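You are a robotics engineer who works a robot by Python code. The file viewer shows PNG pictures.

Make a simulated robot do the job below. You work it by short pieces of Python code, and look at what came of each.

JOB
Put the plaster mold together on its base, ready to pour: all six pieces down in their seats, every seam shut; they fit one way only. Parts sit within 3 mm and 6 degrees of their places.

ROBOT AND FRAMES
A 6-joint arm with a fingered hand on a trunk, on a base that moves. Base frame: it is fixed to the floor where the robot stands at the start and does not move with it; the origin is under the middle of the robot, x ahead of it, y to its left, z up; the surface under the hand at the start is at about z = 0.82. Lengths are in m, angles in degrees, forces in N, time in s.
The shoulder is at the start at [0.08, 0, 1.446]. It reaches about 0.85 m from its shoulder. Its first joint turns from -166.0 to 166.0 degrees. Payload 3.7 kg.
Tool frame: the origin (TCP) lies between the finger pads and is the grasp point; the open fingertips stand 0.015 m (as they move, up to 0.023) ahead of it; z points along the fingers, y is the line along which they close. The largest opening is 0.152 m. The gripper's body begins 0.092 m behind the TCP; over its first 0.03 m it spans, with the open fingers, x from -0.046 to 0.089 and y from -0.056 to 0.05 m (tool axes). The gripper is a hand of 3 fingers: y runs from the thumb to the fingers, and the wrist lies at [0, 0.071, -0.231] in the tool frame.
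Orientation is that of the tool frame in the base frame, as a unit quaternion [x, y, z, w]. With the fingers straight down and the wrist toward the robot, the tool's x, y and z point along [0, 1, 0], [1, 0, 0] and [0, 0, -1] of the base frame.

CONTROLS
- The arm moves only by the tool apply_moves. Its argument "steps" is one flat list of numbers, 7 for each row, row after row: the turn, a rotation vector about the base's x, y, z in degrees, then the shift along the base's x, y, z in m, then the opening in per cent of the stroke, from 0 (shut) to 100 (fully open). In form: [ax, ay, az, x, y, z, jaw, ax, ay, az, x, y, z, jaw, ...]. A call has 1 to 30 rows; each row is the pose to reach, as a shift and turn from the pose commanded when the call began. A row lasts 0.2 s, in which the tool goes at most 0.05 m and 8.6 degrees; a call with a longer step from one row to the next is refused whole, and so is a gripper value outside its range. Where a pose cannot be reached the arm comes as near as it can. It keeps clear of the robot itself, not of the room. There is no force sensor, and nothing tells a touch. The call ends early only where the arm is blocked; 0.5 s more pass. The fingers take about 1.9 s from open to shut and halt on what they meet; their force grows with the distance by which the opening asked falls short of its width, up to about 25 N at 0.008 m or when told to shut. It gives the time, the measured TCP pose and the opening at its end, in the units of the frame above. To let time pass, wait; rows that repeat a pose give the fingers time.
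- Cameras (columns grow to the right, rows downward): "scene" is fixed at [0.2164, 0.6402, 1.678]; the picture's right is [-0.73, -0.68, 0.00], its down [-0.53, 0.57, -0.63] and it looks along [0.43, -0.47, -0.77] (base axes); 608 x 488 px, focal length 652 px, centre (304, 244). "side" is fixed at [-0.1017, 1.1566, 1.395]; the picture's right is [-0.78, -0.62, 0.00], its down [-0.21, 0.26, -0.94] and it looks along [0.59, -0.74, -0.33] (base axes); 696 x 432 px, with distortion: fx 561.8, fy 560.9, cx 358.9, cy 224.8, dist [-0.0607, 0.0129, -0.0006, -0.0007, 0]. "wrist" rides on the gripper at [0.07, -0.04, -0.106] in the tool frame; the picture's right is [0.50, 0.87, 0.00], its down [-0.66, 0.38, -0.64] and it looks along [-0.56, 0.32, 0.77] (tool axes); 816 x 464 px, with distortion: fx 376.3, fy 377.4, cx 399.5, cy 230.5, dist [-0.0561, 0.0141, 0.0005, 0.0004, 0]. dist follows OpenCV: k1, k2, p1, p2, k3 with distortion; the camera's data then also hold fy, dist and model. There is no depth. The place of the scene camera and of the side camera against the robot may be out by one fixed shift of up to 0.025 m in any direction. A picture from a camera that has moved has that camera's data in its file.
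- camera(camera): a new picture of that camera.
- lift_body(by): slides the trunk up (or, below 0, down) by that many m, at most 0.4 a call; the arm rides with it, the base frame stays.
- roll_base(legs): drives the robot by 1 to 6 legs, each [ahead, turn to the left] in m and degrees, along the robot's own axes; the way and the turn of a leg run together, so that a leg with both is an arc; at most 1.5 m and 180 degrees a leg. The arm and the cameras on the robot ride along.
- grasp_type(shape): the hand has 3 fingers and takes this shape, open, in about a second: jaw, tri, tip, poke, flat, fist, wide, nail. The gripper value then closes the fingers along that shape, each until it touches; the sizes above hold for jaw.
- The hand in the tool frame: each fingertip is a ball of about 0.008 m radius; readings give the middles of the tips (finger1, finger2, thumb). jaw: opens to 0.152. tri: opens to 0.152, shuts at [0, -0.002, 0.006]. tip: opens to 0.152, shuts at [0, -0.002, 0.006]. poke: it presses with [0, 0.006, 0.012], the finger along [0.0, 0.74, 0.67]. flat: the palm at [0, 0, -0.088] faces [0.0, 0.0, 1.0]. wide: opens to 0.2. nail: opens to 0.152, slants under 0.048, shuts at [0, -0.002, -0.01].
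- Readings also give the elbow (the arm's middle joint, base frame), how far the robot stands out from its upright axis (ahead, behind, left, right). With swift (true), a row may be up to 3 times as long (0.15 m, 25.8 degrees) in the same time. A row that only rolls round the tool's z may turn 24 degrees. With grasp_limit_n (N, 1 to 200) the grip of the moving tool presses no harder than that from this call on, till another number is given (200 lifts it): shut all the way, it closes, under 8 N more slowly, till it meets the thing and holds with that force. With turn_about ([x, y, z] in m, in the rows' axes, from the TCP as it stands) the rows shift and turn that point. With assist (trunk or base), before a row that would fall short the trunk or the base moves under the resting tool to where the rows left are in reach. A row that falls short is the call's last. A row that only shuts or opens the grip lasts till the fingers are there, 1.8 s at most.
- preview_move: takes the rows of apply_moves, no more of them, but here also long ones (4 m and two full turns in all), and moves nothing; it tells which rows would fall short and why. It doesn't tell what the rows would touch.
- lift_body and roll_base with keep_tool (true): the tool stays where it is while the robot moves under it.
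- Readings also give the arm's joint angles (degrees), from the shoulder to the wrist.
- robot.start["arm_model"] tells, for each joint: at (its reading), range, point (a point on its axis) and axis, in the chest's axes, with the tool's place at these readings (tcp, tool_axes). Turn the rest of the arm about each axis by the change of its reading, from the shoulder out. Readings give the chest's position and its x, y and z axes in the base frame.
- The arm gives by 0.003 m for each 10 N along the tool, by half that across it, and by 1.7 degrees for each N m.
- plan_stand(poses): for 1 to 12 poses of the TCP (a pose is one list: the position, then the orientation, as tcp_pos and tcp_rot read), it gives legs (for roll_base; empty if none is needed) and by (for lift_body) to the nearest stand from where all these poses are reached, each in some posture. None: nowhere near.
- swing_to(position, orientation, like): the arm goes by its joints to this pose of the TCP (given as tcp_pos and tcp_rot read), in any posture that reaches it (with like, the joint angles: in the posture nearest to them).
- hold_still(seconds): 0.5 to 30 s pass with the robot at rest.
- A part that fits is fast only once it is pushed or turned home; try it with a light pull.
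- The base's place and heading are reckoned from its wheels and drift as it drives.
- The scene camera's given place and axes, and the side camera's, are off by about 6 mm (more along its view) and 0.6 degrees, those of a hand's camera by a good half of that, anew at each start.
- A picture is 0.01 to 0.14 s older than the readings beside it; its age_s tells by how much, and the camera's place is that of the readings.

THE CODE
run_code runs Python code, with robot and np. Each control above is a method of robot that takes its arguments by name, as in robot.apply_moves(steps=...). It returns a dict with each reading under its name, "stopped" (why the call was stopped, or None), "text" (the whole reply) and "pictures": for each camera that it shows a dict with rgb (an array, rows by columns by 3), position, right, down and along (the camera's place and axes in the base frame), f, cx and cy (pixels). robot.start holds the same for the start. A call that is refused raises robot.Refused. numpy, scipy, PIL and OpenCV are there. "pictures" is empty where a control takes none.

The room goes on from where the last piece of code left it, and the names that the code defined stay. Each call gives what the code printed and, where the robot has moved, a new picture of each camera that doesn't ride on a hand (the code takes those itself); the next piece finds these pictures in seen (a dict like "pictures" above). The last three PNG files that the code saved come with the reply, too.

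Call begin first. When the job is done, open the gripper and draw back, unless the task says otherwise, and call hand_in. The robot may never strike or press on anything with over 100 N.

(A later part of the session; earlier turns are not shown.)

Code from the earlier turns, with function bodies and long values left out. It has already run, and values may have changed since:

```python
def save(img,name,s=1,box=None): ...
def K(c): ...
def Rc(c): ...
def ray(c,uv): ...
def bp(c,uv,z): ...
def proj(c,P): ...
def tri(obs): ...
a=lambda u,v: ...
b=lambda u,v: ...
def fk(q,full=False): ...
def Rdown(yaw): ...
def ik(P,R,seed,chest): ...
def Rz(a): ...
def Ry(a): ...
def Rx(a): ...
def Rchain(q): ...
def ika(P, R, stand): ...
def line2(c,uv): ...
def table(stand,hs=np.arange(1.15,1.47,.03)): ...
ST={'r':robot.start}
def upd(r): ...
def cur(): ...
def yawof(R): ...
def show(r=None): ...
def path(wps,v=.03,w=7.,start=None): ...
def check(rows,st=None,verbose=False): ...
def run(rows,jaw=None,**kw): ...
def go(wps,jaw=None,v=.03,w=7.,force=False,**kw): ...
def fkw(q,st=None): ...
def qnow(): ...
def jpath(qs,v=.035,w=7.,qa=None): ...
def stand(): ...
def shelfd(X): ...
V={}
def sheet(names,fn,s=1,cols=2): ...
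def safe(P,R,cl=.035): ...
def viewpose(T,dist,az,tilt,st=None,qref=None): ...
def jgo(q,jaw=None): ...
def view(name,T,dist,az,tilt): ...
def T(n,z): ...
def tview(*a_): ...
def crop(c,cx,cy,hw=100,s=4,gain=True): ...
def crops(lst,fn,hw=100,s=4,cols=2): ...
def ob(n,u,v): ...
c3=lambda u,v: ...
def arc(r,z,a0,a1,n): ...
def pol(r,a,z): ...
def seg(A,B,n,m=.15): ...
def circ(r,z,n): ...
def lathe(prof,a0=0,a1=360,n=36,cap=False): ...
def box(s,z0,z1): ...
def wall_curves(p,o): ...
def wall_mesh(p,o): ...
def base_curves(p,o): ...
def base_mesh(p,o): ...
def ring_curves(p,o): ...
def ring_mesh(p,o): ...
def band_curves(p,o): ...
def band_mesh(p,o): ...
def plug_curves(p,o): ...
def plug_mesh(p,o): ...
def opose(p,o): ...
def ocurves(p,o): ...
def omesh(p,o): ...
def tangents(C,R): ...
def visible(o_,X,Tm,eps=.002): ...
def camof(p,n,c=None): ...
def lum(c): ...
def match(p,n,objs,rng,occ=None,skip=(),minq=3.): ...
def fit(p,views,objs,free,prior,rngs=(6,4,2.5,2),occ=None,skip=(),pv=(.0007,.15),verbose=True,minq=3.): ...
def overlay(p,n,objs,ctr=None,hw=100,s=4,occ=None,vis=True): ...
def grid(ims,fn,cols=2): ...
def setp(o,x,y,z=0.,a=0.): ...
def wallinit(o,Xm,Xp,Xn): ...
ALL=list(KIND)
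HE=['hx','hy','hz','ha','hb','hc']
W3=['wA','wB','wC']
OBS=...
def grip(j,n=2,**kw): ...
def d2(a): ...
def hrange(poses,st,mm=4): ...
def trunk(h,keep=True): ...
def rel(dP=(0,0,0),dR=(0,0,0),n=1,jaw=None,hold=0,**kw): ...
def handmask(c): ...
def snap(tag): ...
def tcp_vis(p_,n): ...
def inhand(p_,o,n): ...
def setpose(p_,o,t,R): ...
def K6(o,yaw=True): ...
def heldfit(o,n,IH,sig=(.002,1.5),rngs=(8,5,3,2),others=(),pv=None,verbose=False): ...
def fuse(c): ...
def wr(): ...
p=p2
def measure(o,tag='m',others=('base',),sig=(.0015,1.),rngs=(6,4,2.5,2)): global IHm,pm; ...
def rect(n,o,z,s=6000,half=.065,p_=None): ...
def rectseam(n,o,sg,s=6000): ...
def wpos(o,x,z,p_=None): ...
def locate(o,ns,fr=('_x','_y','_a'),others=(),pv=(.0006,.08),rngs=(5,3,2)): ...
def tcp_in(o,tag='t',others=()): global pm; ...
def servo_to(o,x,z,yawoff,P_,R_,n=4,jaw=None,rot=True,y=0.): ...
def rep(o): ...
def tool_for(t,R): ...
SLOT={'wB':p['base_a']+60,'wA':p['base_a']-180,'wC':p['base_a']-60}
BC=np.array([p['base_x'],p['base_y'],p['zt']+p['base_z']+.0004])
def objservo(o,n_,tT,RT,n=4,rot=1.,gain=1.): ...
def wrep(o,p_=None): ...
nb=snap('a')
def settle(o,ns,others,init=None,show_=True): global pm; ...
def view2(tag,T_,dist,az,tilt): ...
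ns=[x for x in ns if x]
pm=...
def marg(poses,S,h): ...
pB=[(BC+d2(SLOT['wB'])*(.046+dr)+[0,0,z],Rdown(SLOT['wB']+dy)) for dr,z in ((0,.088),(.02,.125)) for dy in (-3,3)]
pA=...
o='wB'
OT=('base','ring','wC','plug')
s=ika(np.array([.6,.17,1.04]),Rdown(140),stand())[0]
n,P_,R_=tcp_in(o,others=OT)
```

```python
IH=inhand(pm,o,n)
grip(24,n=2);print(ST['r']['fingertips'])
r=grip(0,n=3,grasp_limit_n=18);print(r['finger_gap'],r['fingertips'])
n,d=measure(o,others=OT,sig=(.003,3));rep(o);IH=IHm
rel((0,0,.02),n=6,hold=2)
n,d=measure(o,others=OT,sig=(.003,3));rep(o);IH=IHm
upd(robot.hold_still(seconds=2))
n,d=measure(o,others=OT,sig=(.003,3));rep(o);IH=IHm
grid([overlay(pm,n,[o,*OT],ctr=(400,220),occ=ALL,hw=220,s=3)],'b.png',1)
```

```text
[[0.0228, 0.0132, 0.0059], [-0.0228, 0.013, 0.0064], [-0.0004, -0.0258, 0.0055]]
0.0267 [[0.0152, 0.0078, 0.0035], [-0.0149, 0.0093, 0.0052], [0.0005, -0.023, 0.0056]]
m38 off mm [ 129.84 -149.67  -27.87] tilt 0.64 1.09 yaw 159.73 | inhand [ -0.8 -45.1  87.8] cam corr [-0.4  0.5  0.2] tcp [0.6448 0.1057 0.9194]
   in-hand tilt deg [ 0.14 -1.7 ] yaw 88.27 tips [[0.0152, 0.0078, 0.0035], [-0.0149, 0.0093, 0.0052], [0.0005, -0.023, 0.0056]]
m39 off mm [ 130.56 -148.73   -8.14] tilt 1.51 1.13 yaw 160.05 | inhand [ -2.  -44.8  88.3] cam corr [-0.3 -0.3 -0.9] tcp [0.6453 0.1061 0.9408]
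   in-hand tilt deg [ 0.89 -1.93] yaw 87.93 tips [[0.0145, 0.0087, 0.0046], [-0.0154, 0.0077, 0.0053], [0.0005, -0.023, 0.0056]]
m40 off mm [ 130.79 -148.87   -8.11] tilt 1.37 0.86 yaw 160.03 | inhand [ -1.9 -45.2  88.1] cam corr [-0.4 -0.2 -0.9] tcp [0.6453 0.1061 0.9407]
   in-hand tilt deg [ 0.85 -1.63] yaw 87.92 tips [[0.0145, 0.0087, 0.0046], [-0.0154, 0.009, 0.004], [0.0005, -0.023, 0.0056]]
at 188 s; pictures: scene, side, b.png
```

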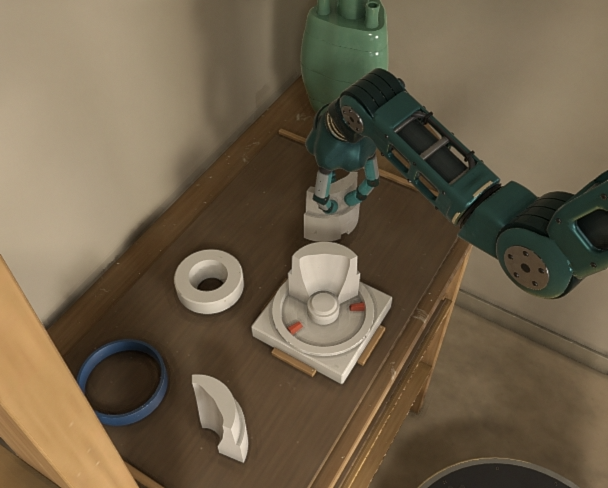

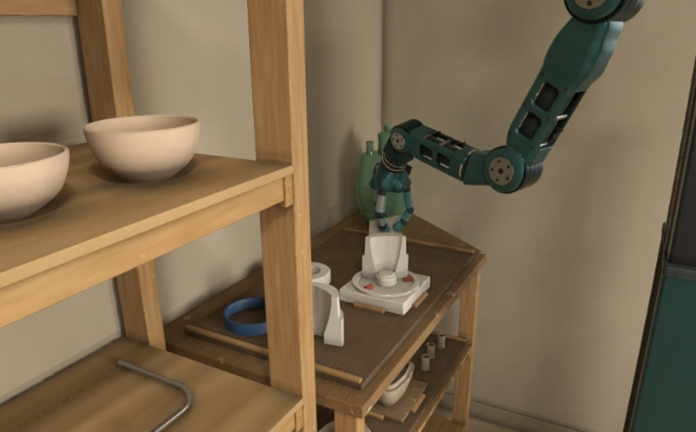

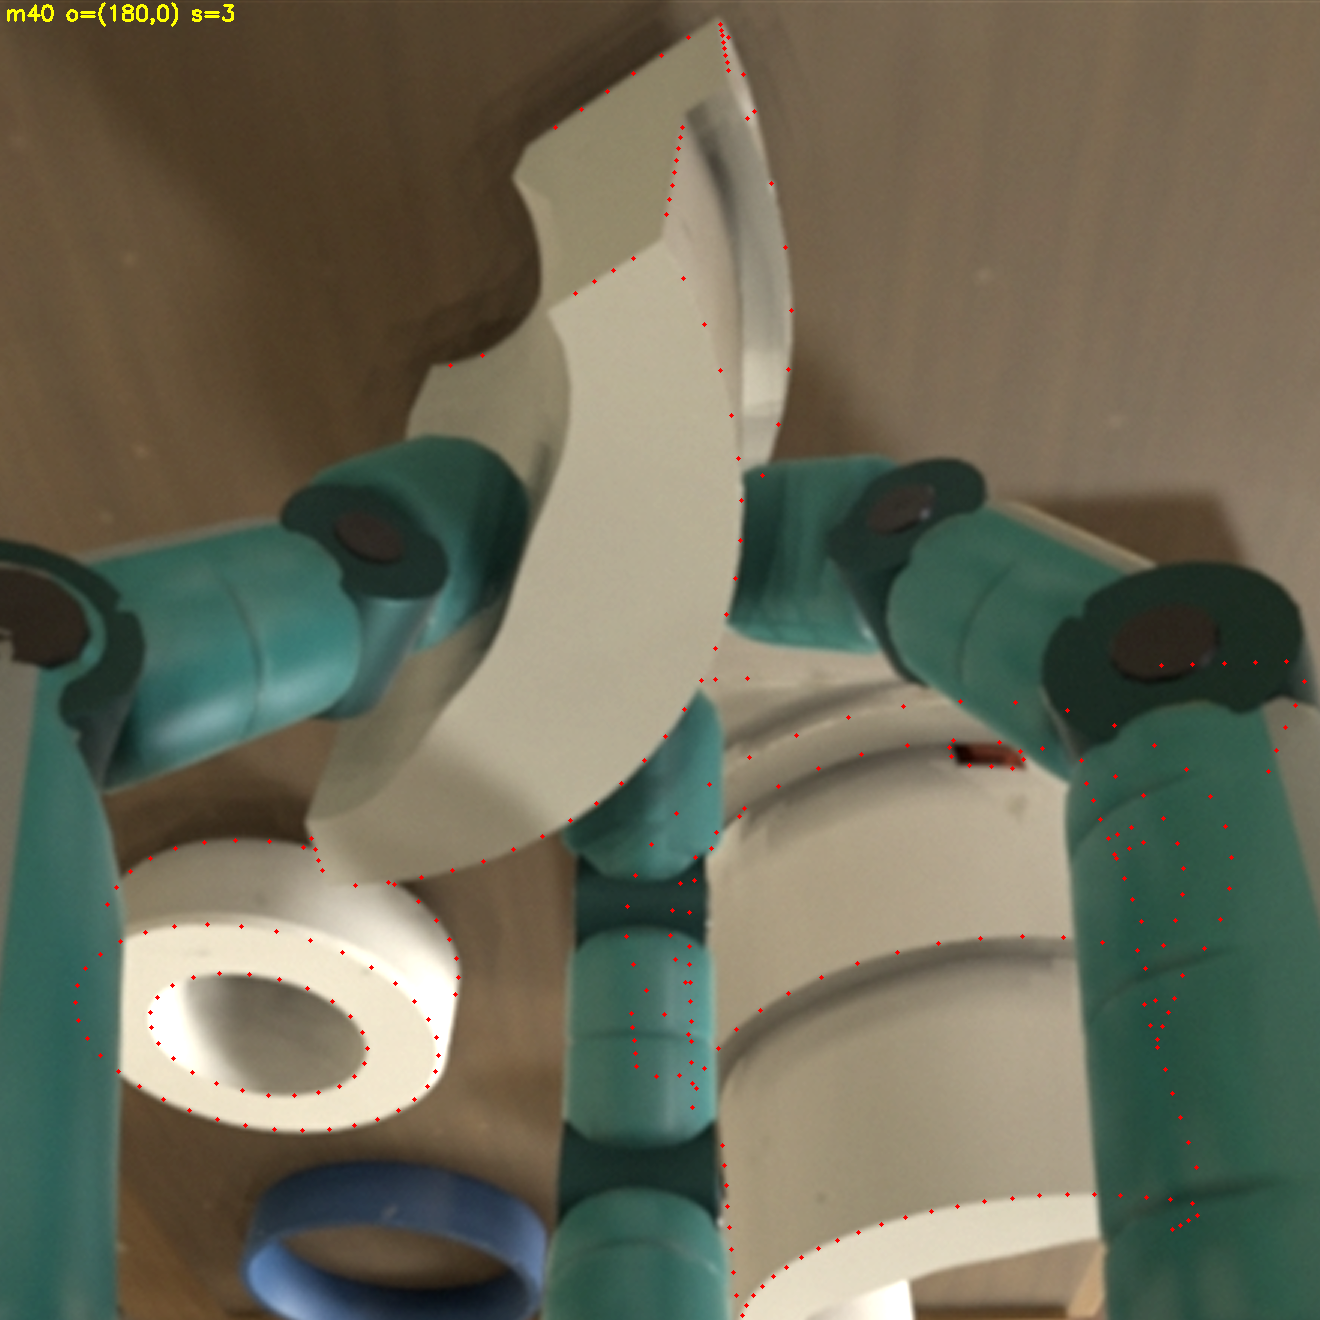

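```python
z0=IH[0][2]
upd(robot.hold_still(seconds=4))
n,d=measure(o,others=OT,sig=(.003,3));rep(o);IH=IHm
assert abs(IH[0][2]-z0)<.001
trunk(1.473)
tB=np.array([p['wB_x'],p['wB_y'],0.])
hover=BC+d2(SLOT[o])*.075-d2(125)*.046
wps=[tool_for(tB+[0,0,.98],Rz(156)),tool_for([.68,.2,.98],Rz(140)),tool_for([hover[0],hover[1],.98],Rz(125)),tool_for([hover[0],hover[1],.90],Rz(125))]
print(check(path(wps)))
go(wps,v=.015,w=3);show()
n,d=measure(o,others=OT,sig=(.003,3));rep(o);IH=IHm
P,R=cur()
for st in [(.052,.152,11),(.052,.152,50),(.052,.152,92),(.05,.21,92),(.048,.277,92),(.048,.277,66)]: print(st,ika(P,R,(*st,1.473))[0][:2])
grid([overlay(pm,n,[o,*OT],ctr=(400,220),occ=ALL,hw=220,s=3)],'b.png',1)
```

```text
m41 off mm [ 131.11 -149.18   -7.77] tilt 1.13 0.56 yaw 160.06 | inhand [ -1.8 -45.5  87.8] cam corr [-0.3 -0.3 -0.9] tcp [0.6453 0.1061 0.9407]
   in-hand tilt deg [ 0.74 -1.26] yaw 87.91 tips [[0.0146, 0.009, 0.0052], [-0.0154, 0.009, 0.004], [0.0005, -0.023, 0.0056]]
(np.float64(2.5), np.float64(1.161))
t 200.6 P [0.5817 0.3117 0.9856] yaw 123.0 z [ 0.0011 -0.0247 -0.9997] gap 0.0269 q [-17.5, 21.0, 0.0, 86.8, -42.1, -101.2, -105.6] h 1.4744 st [0.1047, 0.1628, 11.3] stopped None
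m42 off mm [51.82 31.6  39.29] tilt -0.72 -0.51 yaw 125.66 | inhand [ -2.2 -47.5  87.2] cam corr [-0.1  0.   0.1] tcp [0.5816 0.3119 0.9855]
   in-hand tilt deg [ 0.86 -0.27] yaw 87.32 tips [[0.015, 0.0078, 0.0046], [-0.0141, 0.0083, 0.0045], [-0.0002, -0.0221, 0.005]]
(0.052, 0.152, 11) (array([ -15.9156,   29.6551,    0.    ,   72.485 ,  -41.2636,  -95.701 , -103.032 ]), np.float64(19.298965153332986))
(0.052, 0.152, 50) (array([  29.6025,   30.9072,    0.    ,   70.2709,  -40.1846,  -90.8059, -107.2484]), np.float64(24.1941397735997))
(0.052, 0.152, 92) (array([  75.6534,   41.3085,    0.    ,   50.8333,  -39.9018,  -81.2979, -104.5173]), np.float64(32.331242745891124))
(0.05, 0.21, 92) (array([  82.0671,   38.4007,    0.    ,   56.453 ,  -38.3707,  -79.3559, -111.2892]), np.float64(35.64408963323346))
(0.048, 0.277, 92) (array([  89.7206,   37.1665,    0.    ,   58.7949,  -36.1516,  -75.6183, -118.1859]), np.float64(39.3816648691823))
(0.048, 0.277, 66) (array([  62.6992,   29.7695,    0.    ,   72.2837,  -35.7439,  -81.1435, -121.0016]), np.float64(33.85646249495905))
at 201 s; pictures: scene, side, b.png
```

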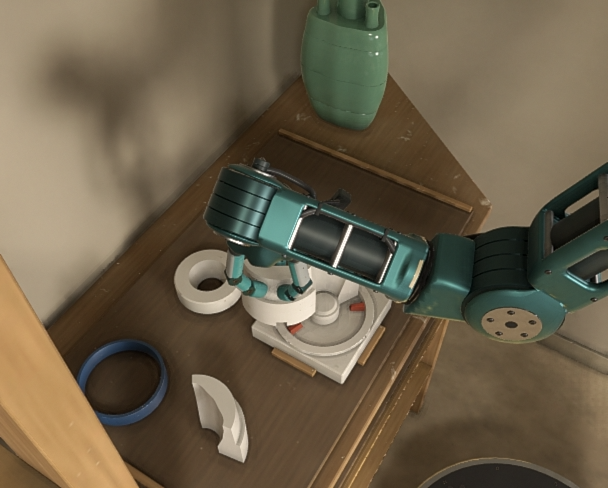

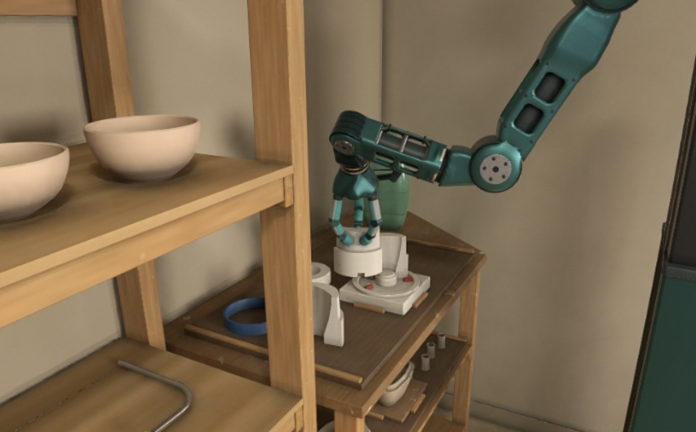

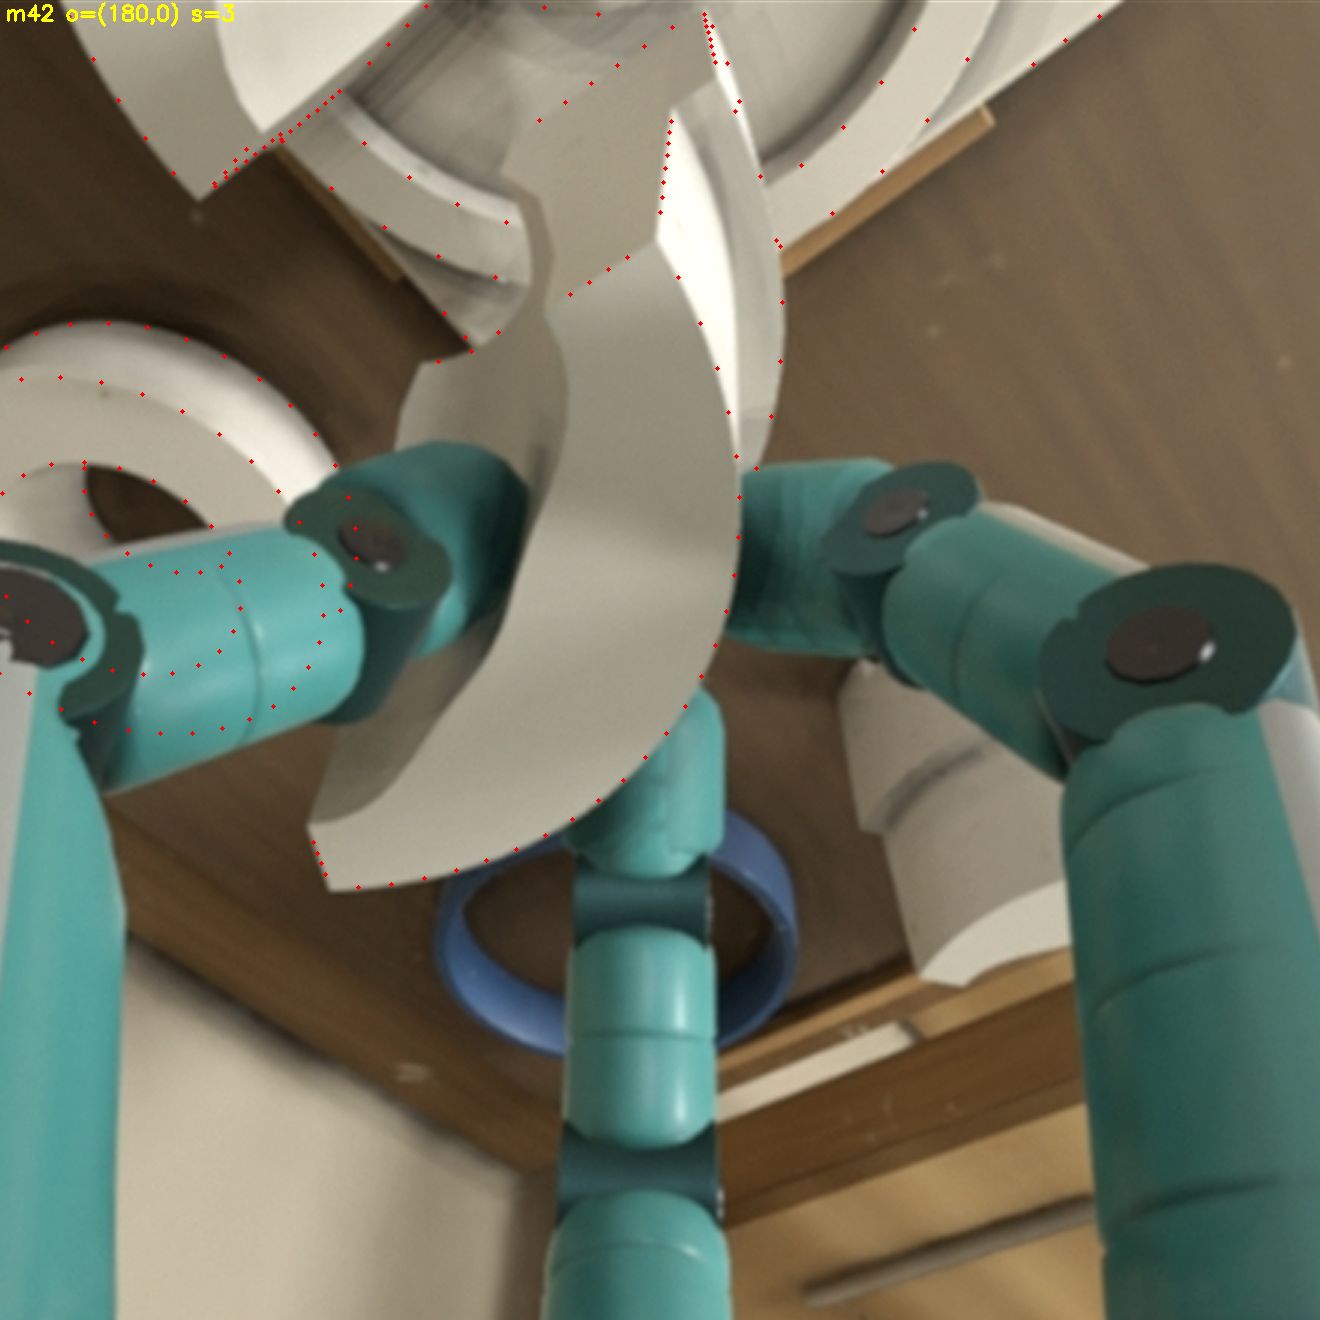

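```python
r=upd(robot.roll_base(legs=[[-.05,0],[0,81],[.125,0],[0,-26]],keep_tool=True));show();print(stand())
n=snap('r')
P_,R_=V[n]['P'],V[n]['R'];p_=dict(p);setpose(p_,o,P_+R_@IH[0],R_@IH[1])
grid([overlay(p_,n,[o,*OT,'band','wA'],ctr=(400,220),occ=ALL,hw=220,s=3)],'b.png',1)
```

```text
t 220.6 P [0.58   0.3142 0.9863] yaw 123.0 z [-0.0047 -0.0264 -0.9996] gap 0.0277 q [61.4, 29.5, 0.0, 72.5, -36.0, -81.6, -120.5] h 1.4749 st [0.0474, 0.2754, 65.5] stopped None
(0.049, 0.2751, np.float64(65.41094250292441), 1.4749)
at 221 s; pictures: scene, side, b.png
```

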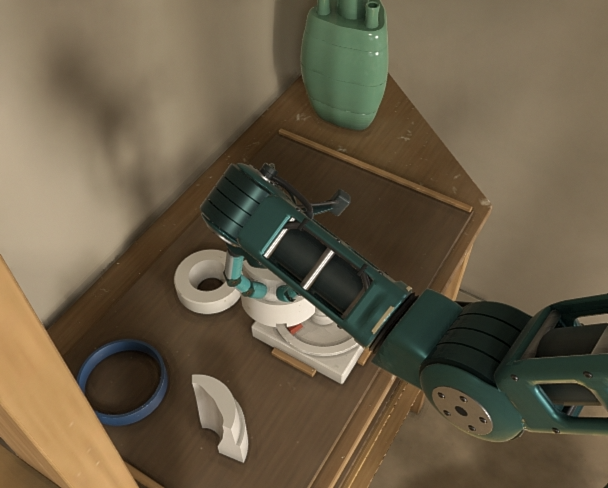

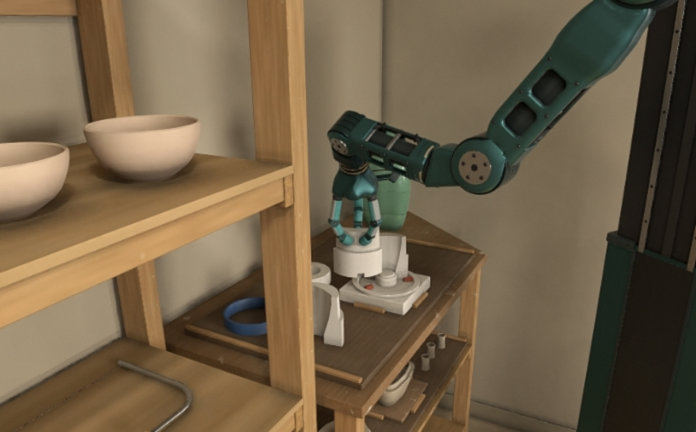

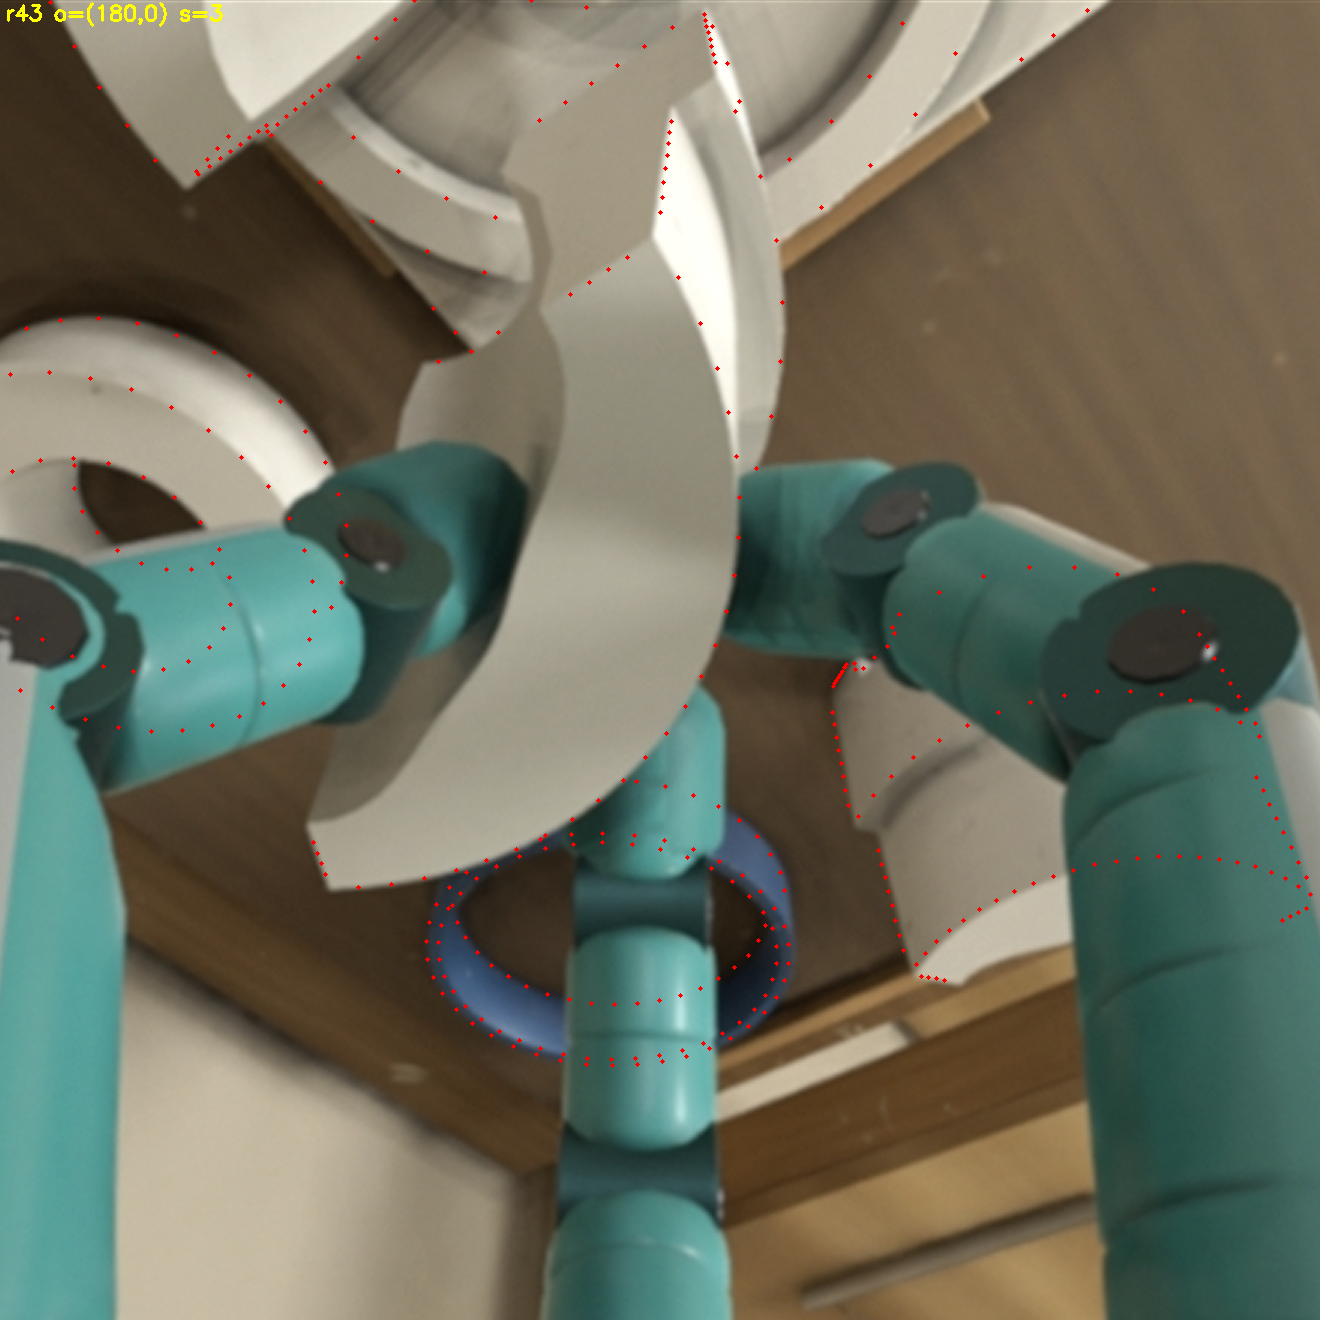

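```python
def measure(o,tag='m',others=('base',),sig=(.0015,1.),rngs=(6,4,2.5,2),pv=(.0008,.1)):
    global pm,IHm
    n=snap(tag);pm=heldfit(o,n,IH,sig=sig,others=others,pv=pv,rngs=rngs);t,R=opose(pm,o);IHm=inhand(pm,o,n)
    d=t-BC;print(n,'off mm',(d*1000).round(2),'tilt',round(pm[o+'_rx'],2),round(pm[o+'_ry'],2),'yaw',round(pm[o+'_a'],2),'| inhand',(IHm[0]*1000).round(1),'cam corr',np.array([pm[f'{n}_t{i}']*1000 for i in range(3)]).round(1),np.array([pm[f'{n}_r{i}'] for i in range(3)]).round(2))
    return n,d
def rereg(ns,p_,objs):
    global BC,SLOT
    p3=fit(p_,ns,objs,[],{},rngs=(7,4,2.5,2),occ=ALL,pv=(.003,.3),verbose=False)
    ya=np.mean([p3[f'{n}_r2'] for n in ns]);A0=np.mean([camof({k:p[k] for k in HE},n)['position'] for n in ns],0);A1=np.mean([camof(p3,n)['position'] for n in ns],0)
    print('rereg',((A1-A0)*1000).round(2),round(ya,2))
    for ob_ in ALL:
        t,R=opose(p,ob_);t2=Rz(-ya)@(t-A1)+A0;t2[2]=t[2];setpose(p,ob_,t2,Rz(-ya)@R)
    SLOT={'wB':p['base_a']+60,'wA':p['base_a']-180,'wC':p['base_a']-60}
    BC=np.array([p['base_x'],p['base_y'],p['zt']+p['base_z']+.0007])
rereg([n],p_,['base','ring','wC','band','wA','plug'])
wps=[tool_for(BC+d2(SLOT[o])*.018+[0,0,.036],Rz(SLOT[o]))];print(check(path(wps)))
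go(wps,v=.01,w=3);show()
OT=('base','ring','wC','plug','band')
n,d=measure(o,others=OT,sig=(.003,2));rep(o);wrep(o);IH=IHm
grid([overlay(pm,n,[o,*OT],ctr=(400,220),occ=ALL,hw=220,s=3)],'b.png',1)
```

```text
rereg [ 0.98 -0.36 -1.11] 0.01
(np.float64(11.1), np.float64(1.2))
t 224.9 P [0.5804 0.3004 0.9819] yaw 68.2 z [-0.0145 -0.0013 -0.9999] gap 0.0274 q [63.2, 45.3, 0.0, 42.1, -37.2, -103.8, -70.0] h 1.4749 st [0.0474, 0.2754, 65.5] stopped None
m44 off mm [ 5.27 17.02 34.46] tilt 0.2 0.15 yaw 70.98 | inhand [ -2.  -47.3  87.6] cam corr [-1.1  1.2 -0.1] [-0.02  0.08 -0.08]
   in-hand tilt deg [ 0.57 -0.5 ] yaw 87.11 tips [[0.0135, 0.0077, 0.0033], [-0.0141, 0.0083, 0.0045], [-0.0002, -0.0221, 0.005]]
   seat frame: foot (rad,tan,z) mm [17.81  0.72 34.56] top [17.56  0.37 34.56] rot deg [ 0.2  -0.14  0.15]
at 225 s; pictures: scene, side, b.png
```

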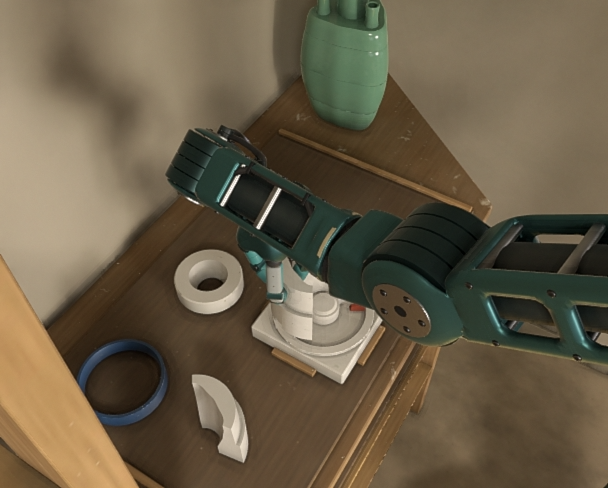

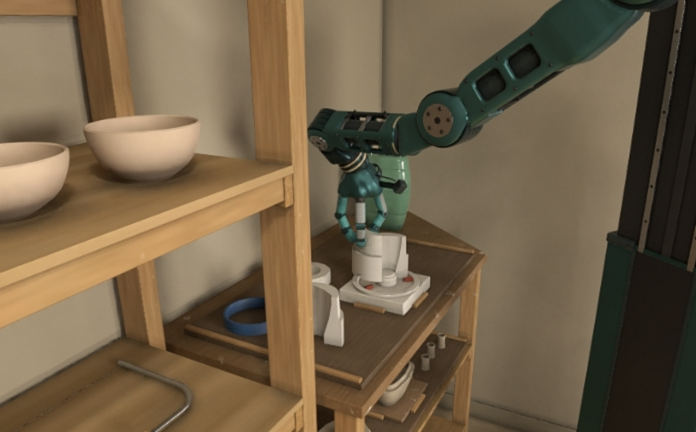

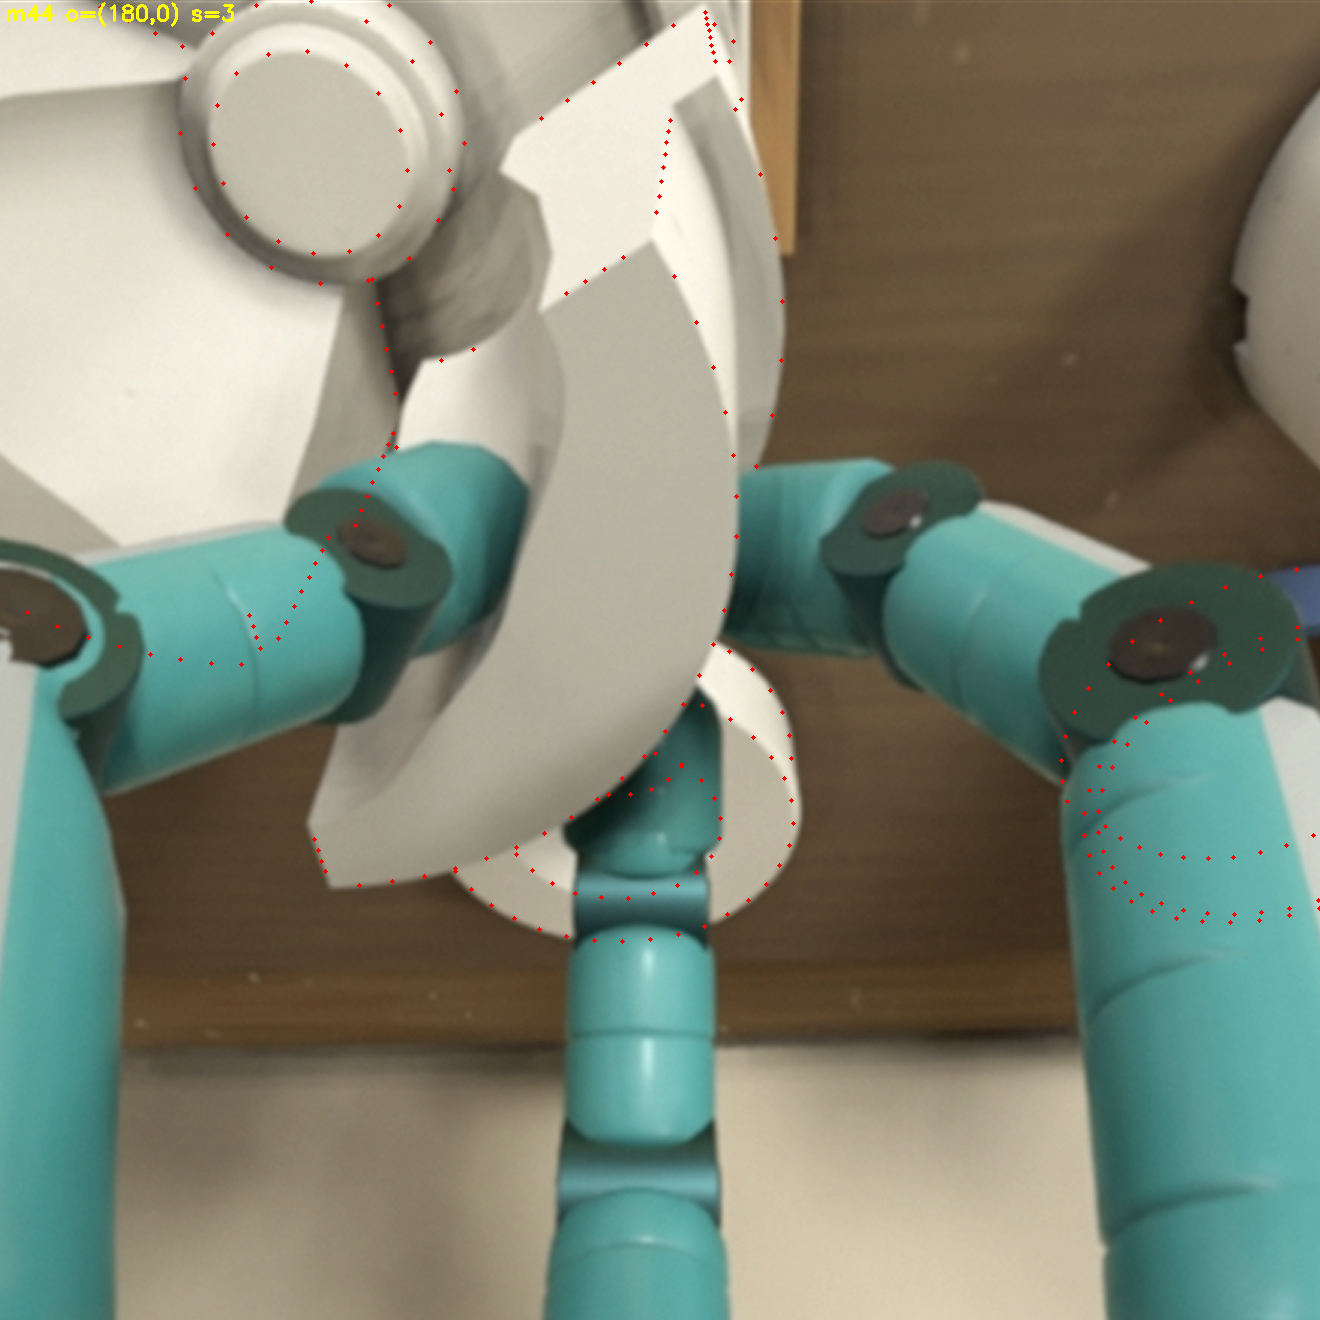

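```python
LOOSE=['wC']
def heldfit(o,n,IH,sig=(.002,1.5),rngs=(8,5,3,2),others=(),pv=None,verbose=False):
    p_=dict(p);P_,R_=V[n]['P'],V[n]['R'];setpose(p_,o,P_+R_@IH[0],R_@IH[1]);fr=K6(o,o in W3)
    pr={k:(p_[k],sig[0] if k[-2:] in('_x','_y','_z') else sig[1]) for k in fr}
    for l in LOOSE:
        if l in others and l!=o:
            for k,sg in (('_x',.0005),('_y',.0005),('_a',.5)): fr.append(l+k);pr[l+k]=(p_[l+k],sg)
    return fit(p_,[n],[o]+list(others),fr,pr,rngs=rngs,occ=ALL,pv=pv,verbose=verbose)
OT=('base','ring','wC','plug','wA')
objservo(o,n,BC+[0,0,.013]+d2(SLOT[o])*.008,Rz(SLOT[o]),n=6,rot=.5)
n,d=measure(o,others=OT);wrep(o);wrep('wC');IH=IHm
objservo(o,n,BC+[0,0,.011]+d2(SLOT[o])*.002,Rz(SLOT[o]),n=5,rot=.4,gain=.9)
n,d=measure(o,others=OT);wrep(o);wrep('wC');rep(o);IH=IHm
grid([overlay(pm,n,[o,*OT],ctr=(400,220),occ=ALL,hw=220,s=3)],'b.png',1)
```

```text
m45 off mm [ 2.2   7.54 12.9 ] tilt 0.23 0.06 yaw 71.06 | inhand [ -2.1 -47.3  87.7] cam corr [-1.   0.5 -0. ] [-0.04 -0.05 -0.01]
   seat frame: foot (rad,tan,z) mm [ 7.84  0.56 13.03] top [ 7.51  0.33 13.03] rot deg [ 0.13 -0.19  0.23]
   seat frame: foot (rad,tan,z) mm [-1.34 -0.21  0.25] top [-1.46 -0.43  0.25] rot deg [ 0.13 -0.07  0.91]
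m46 off mm [ 2.4   2.93 10.74] tilt 0.25 -0.05 yaw 71.05 | inhand [ -2.2 -47.3  87.7] cam corr [-1.1  0.4 -0.4] [ 0.02 -0.06 -0.05]
   seat frame: foot (rad,tan,z) mm [ 3.56 -1.15 10.92] top [ 3.12 -1.22 10.92] rot deg [ 0.04 -0.25  0.22]
   seat frame: foot (rad,tan,z) mm [-1.49 -0.22  0.25] top [-1.6  -0.44  0.25] rot deg [ 0.13 -0.07  1.03]
   in-hand tilt deg [ 0.71 -0.52] yaw 87.13 tips [[0.0135, 0.0077, 0.0033], [-0.0141, 0.0083, 0.0045], [-0.0002, -0.0221, 0.005]]
at 229 s; pictures: scene, side, b.png
```

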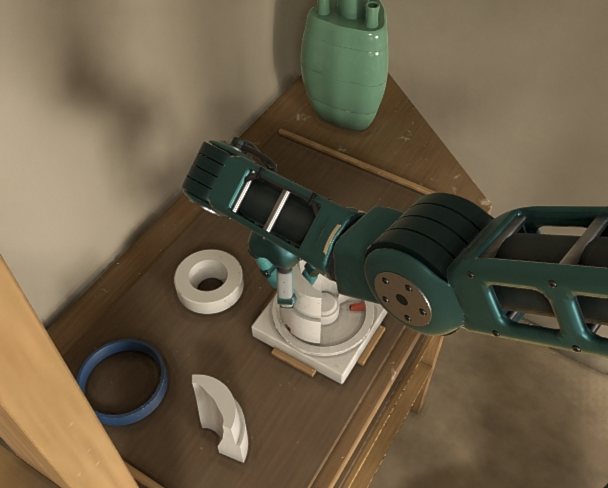

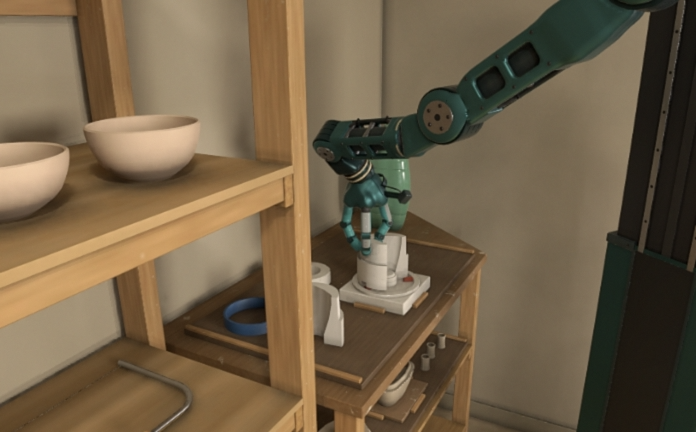

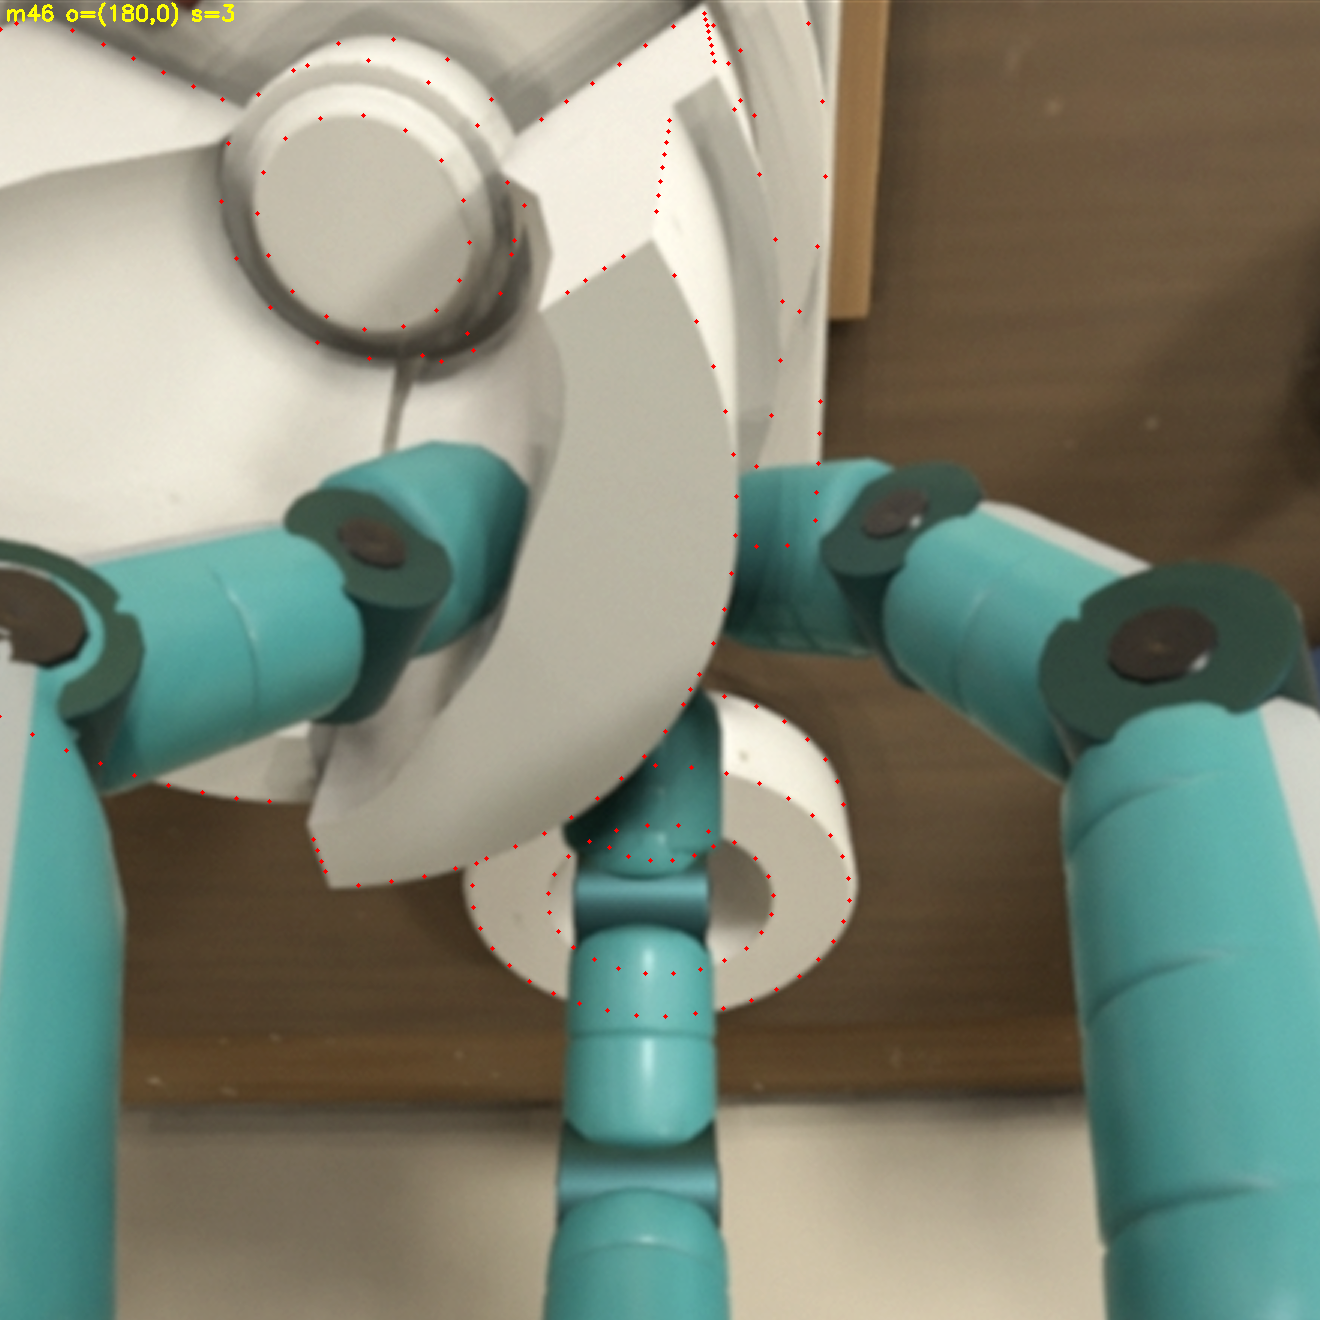

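```python
objservo(o,n,BC+[0,0,.0095]+d2(SLOT[o])*.0005,Rz(SLOT[o]),n=5,rot=.4,gain=.85)
n,d=measure(o,others=OT);wrep(o);wrep('wC');rep(o);IH=IHm
objservo(o,n,BC+[0,0,.004]+d2(SLOT[o])*.0003,Rz(SLOT[o]),n=5,rot=.3,gain=.6)
n,d=measure(o,others=OT);wrep(o);wrep('wC');rep(o);IH=IHm
grid([overlay(pm,n,[o,*OT],ctr=(400,220),occ=ALL,hw=220,s=3)],'b.png',1)
```

```text
m47 off mm [0.72 0.75 9.97] tilt -0.35 -0.7 yaw 70.78 | inhand [ -3.  -47.6  87.6] cam corr [-0.6 -0.5 -0.3] [ 0.04 -0.1  -0.05]
   seat frame: foot (rad,tan,z) mm [ 0.94 -0.47  9.9 ] top [1.11 0.89 9.89] rot deg [-0.78  0.1  -0.05]
   seat frame: foot (rad,tan,z) mm [-1.45 -0.21  0.25] top [-1.56 -0.43  0.25] rot deg [ 0.13 -0.07  0.97]
   in-hand tilt deg [ 1.25 -0.31] yaw 87.08 tips [[0.0131, 0.0083, 0.0048], [-0.0141, 0.0083, 0.0045], [-0.0002, -0.0221, 0.005]]
m48 off mm [0.77 0.53 3.7 ] tilt -0.11 -0.63 yaw 70.84 | inhand [ -2.9 -47.3  87.8] cam corr [-0.5 -0.7 -1. ] [-0.   -0.05 -0.08]
   seat frame: foot (rad,tan,z) mm [ 0.76 -0.55  3.78] top [0.57 0.55 3.77] rot deg [-0.63 -0.11  0.01]
   seat frame: foot (rad,tan,z) mm [-1.4  -0.25  0.25] top [-1.52 -0.47  0.25] rot deg [ 0.13 -0.07  0.99]
   in-hand tilt deg [ 1.08 -0.5 ] yaw 87.01 tips [[0.0131, 0.0083, 0.0048], [-0.0141, 0.0083, 0.0045], [-0.0002, -0.0221, 0.005]]
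at 232 s; pictures: scene, side, b.png
```

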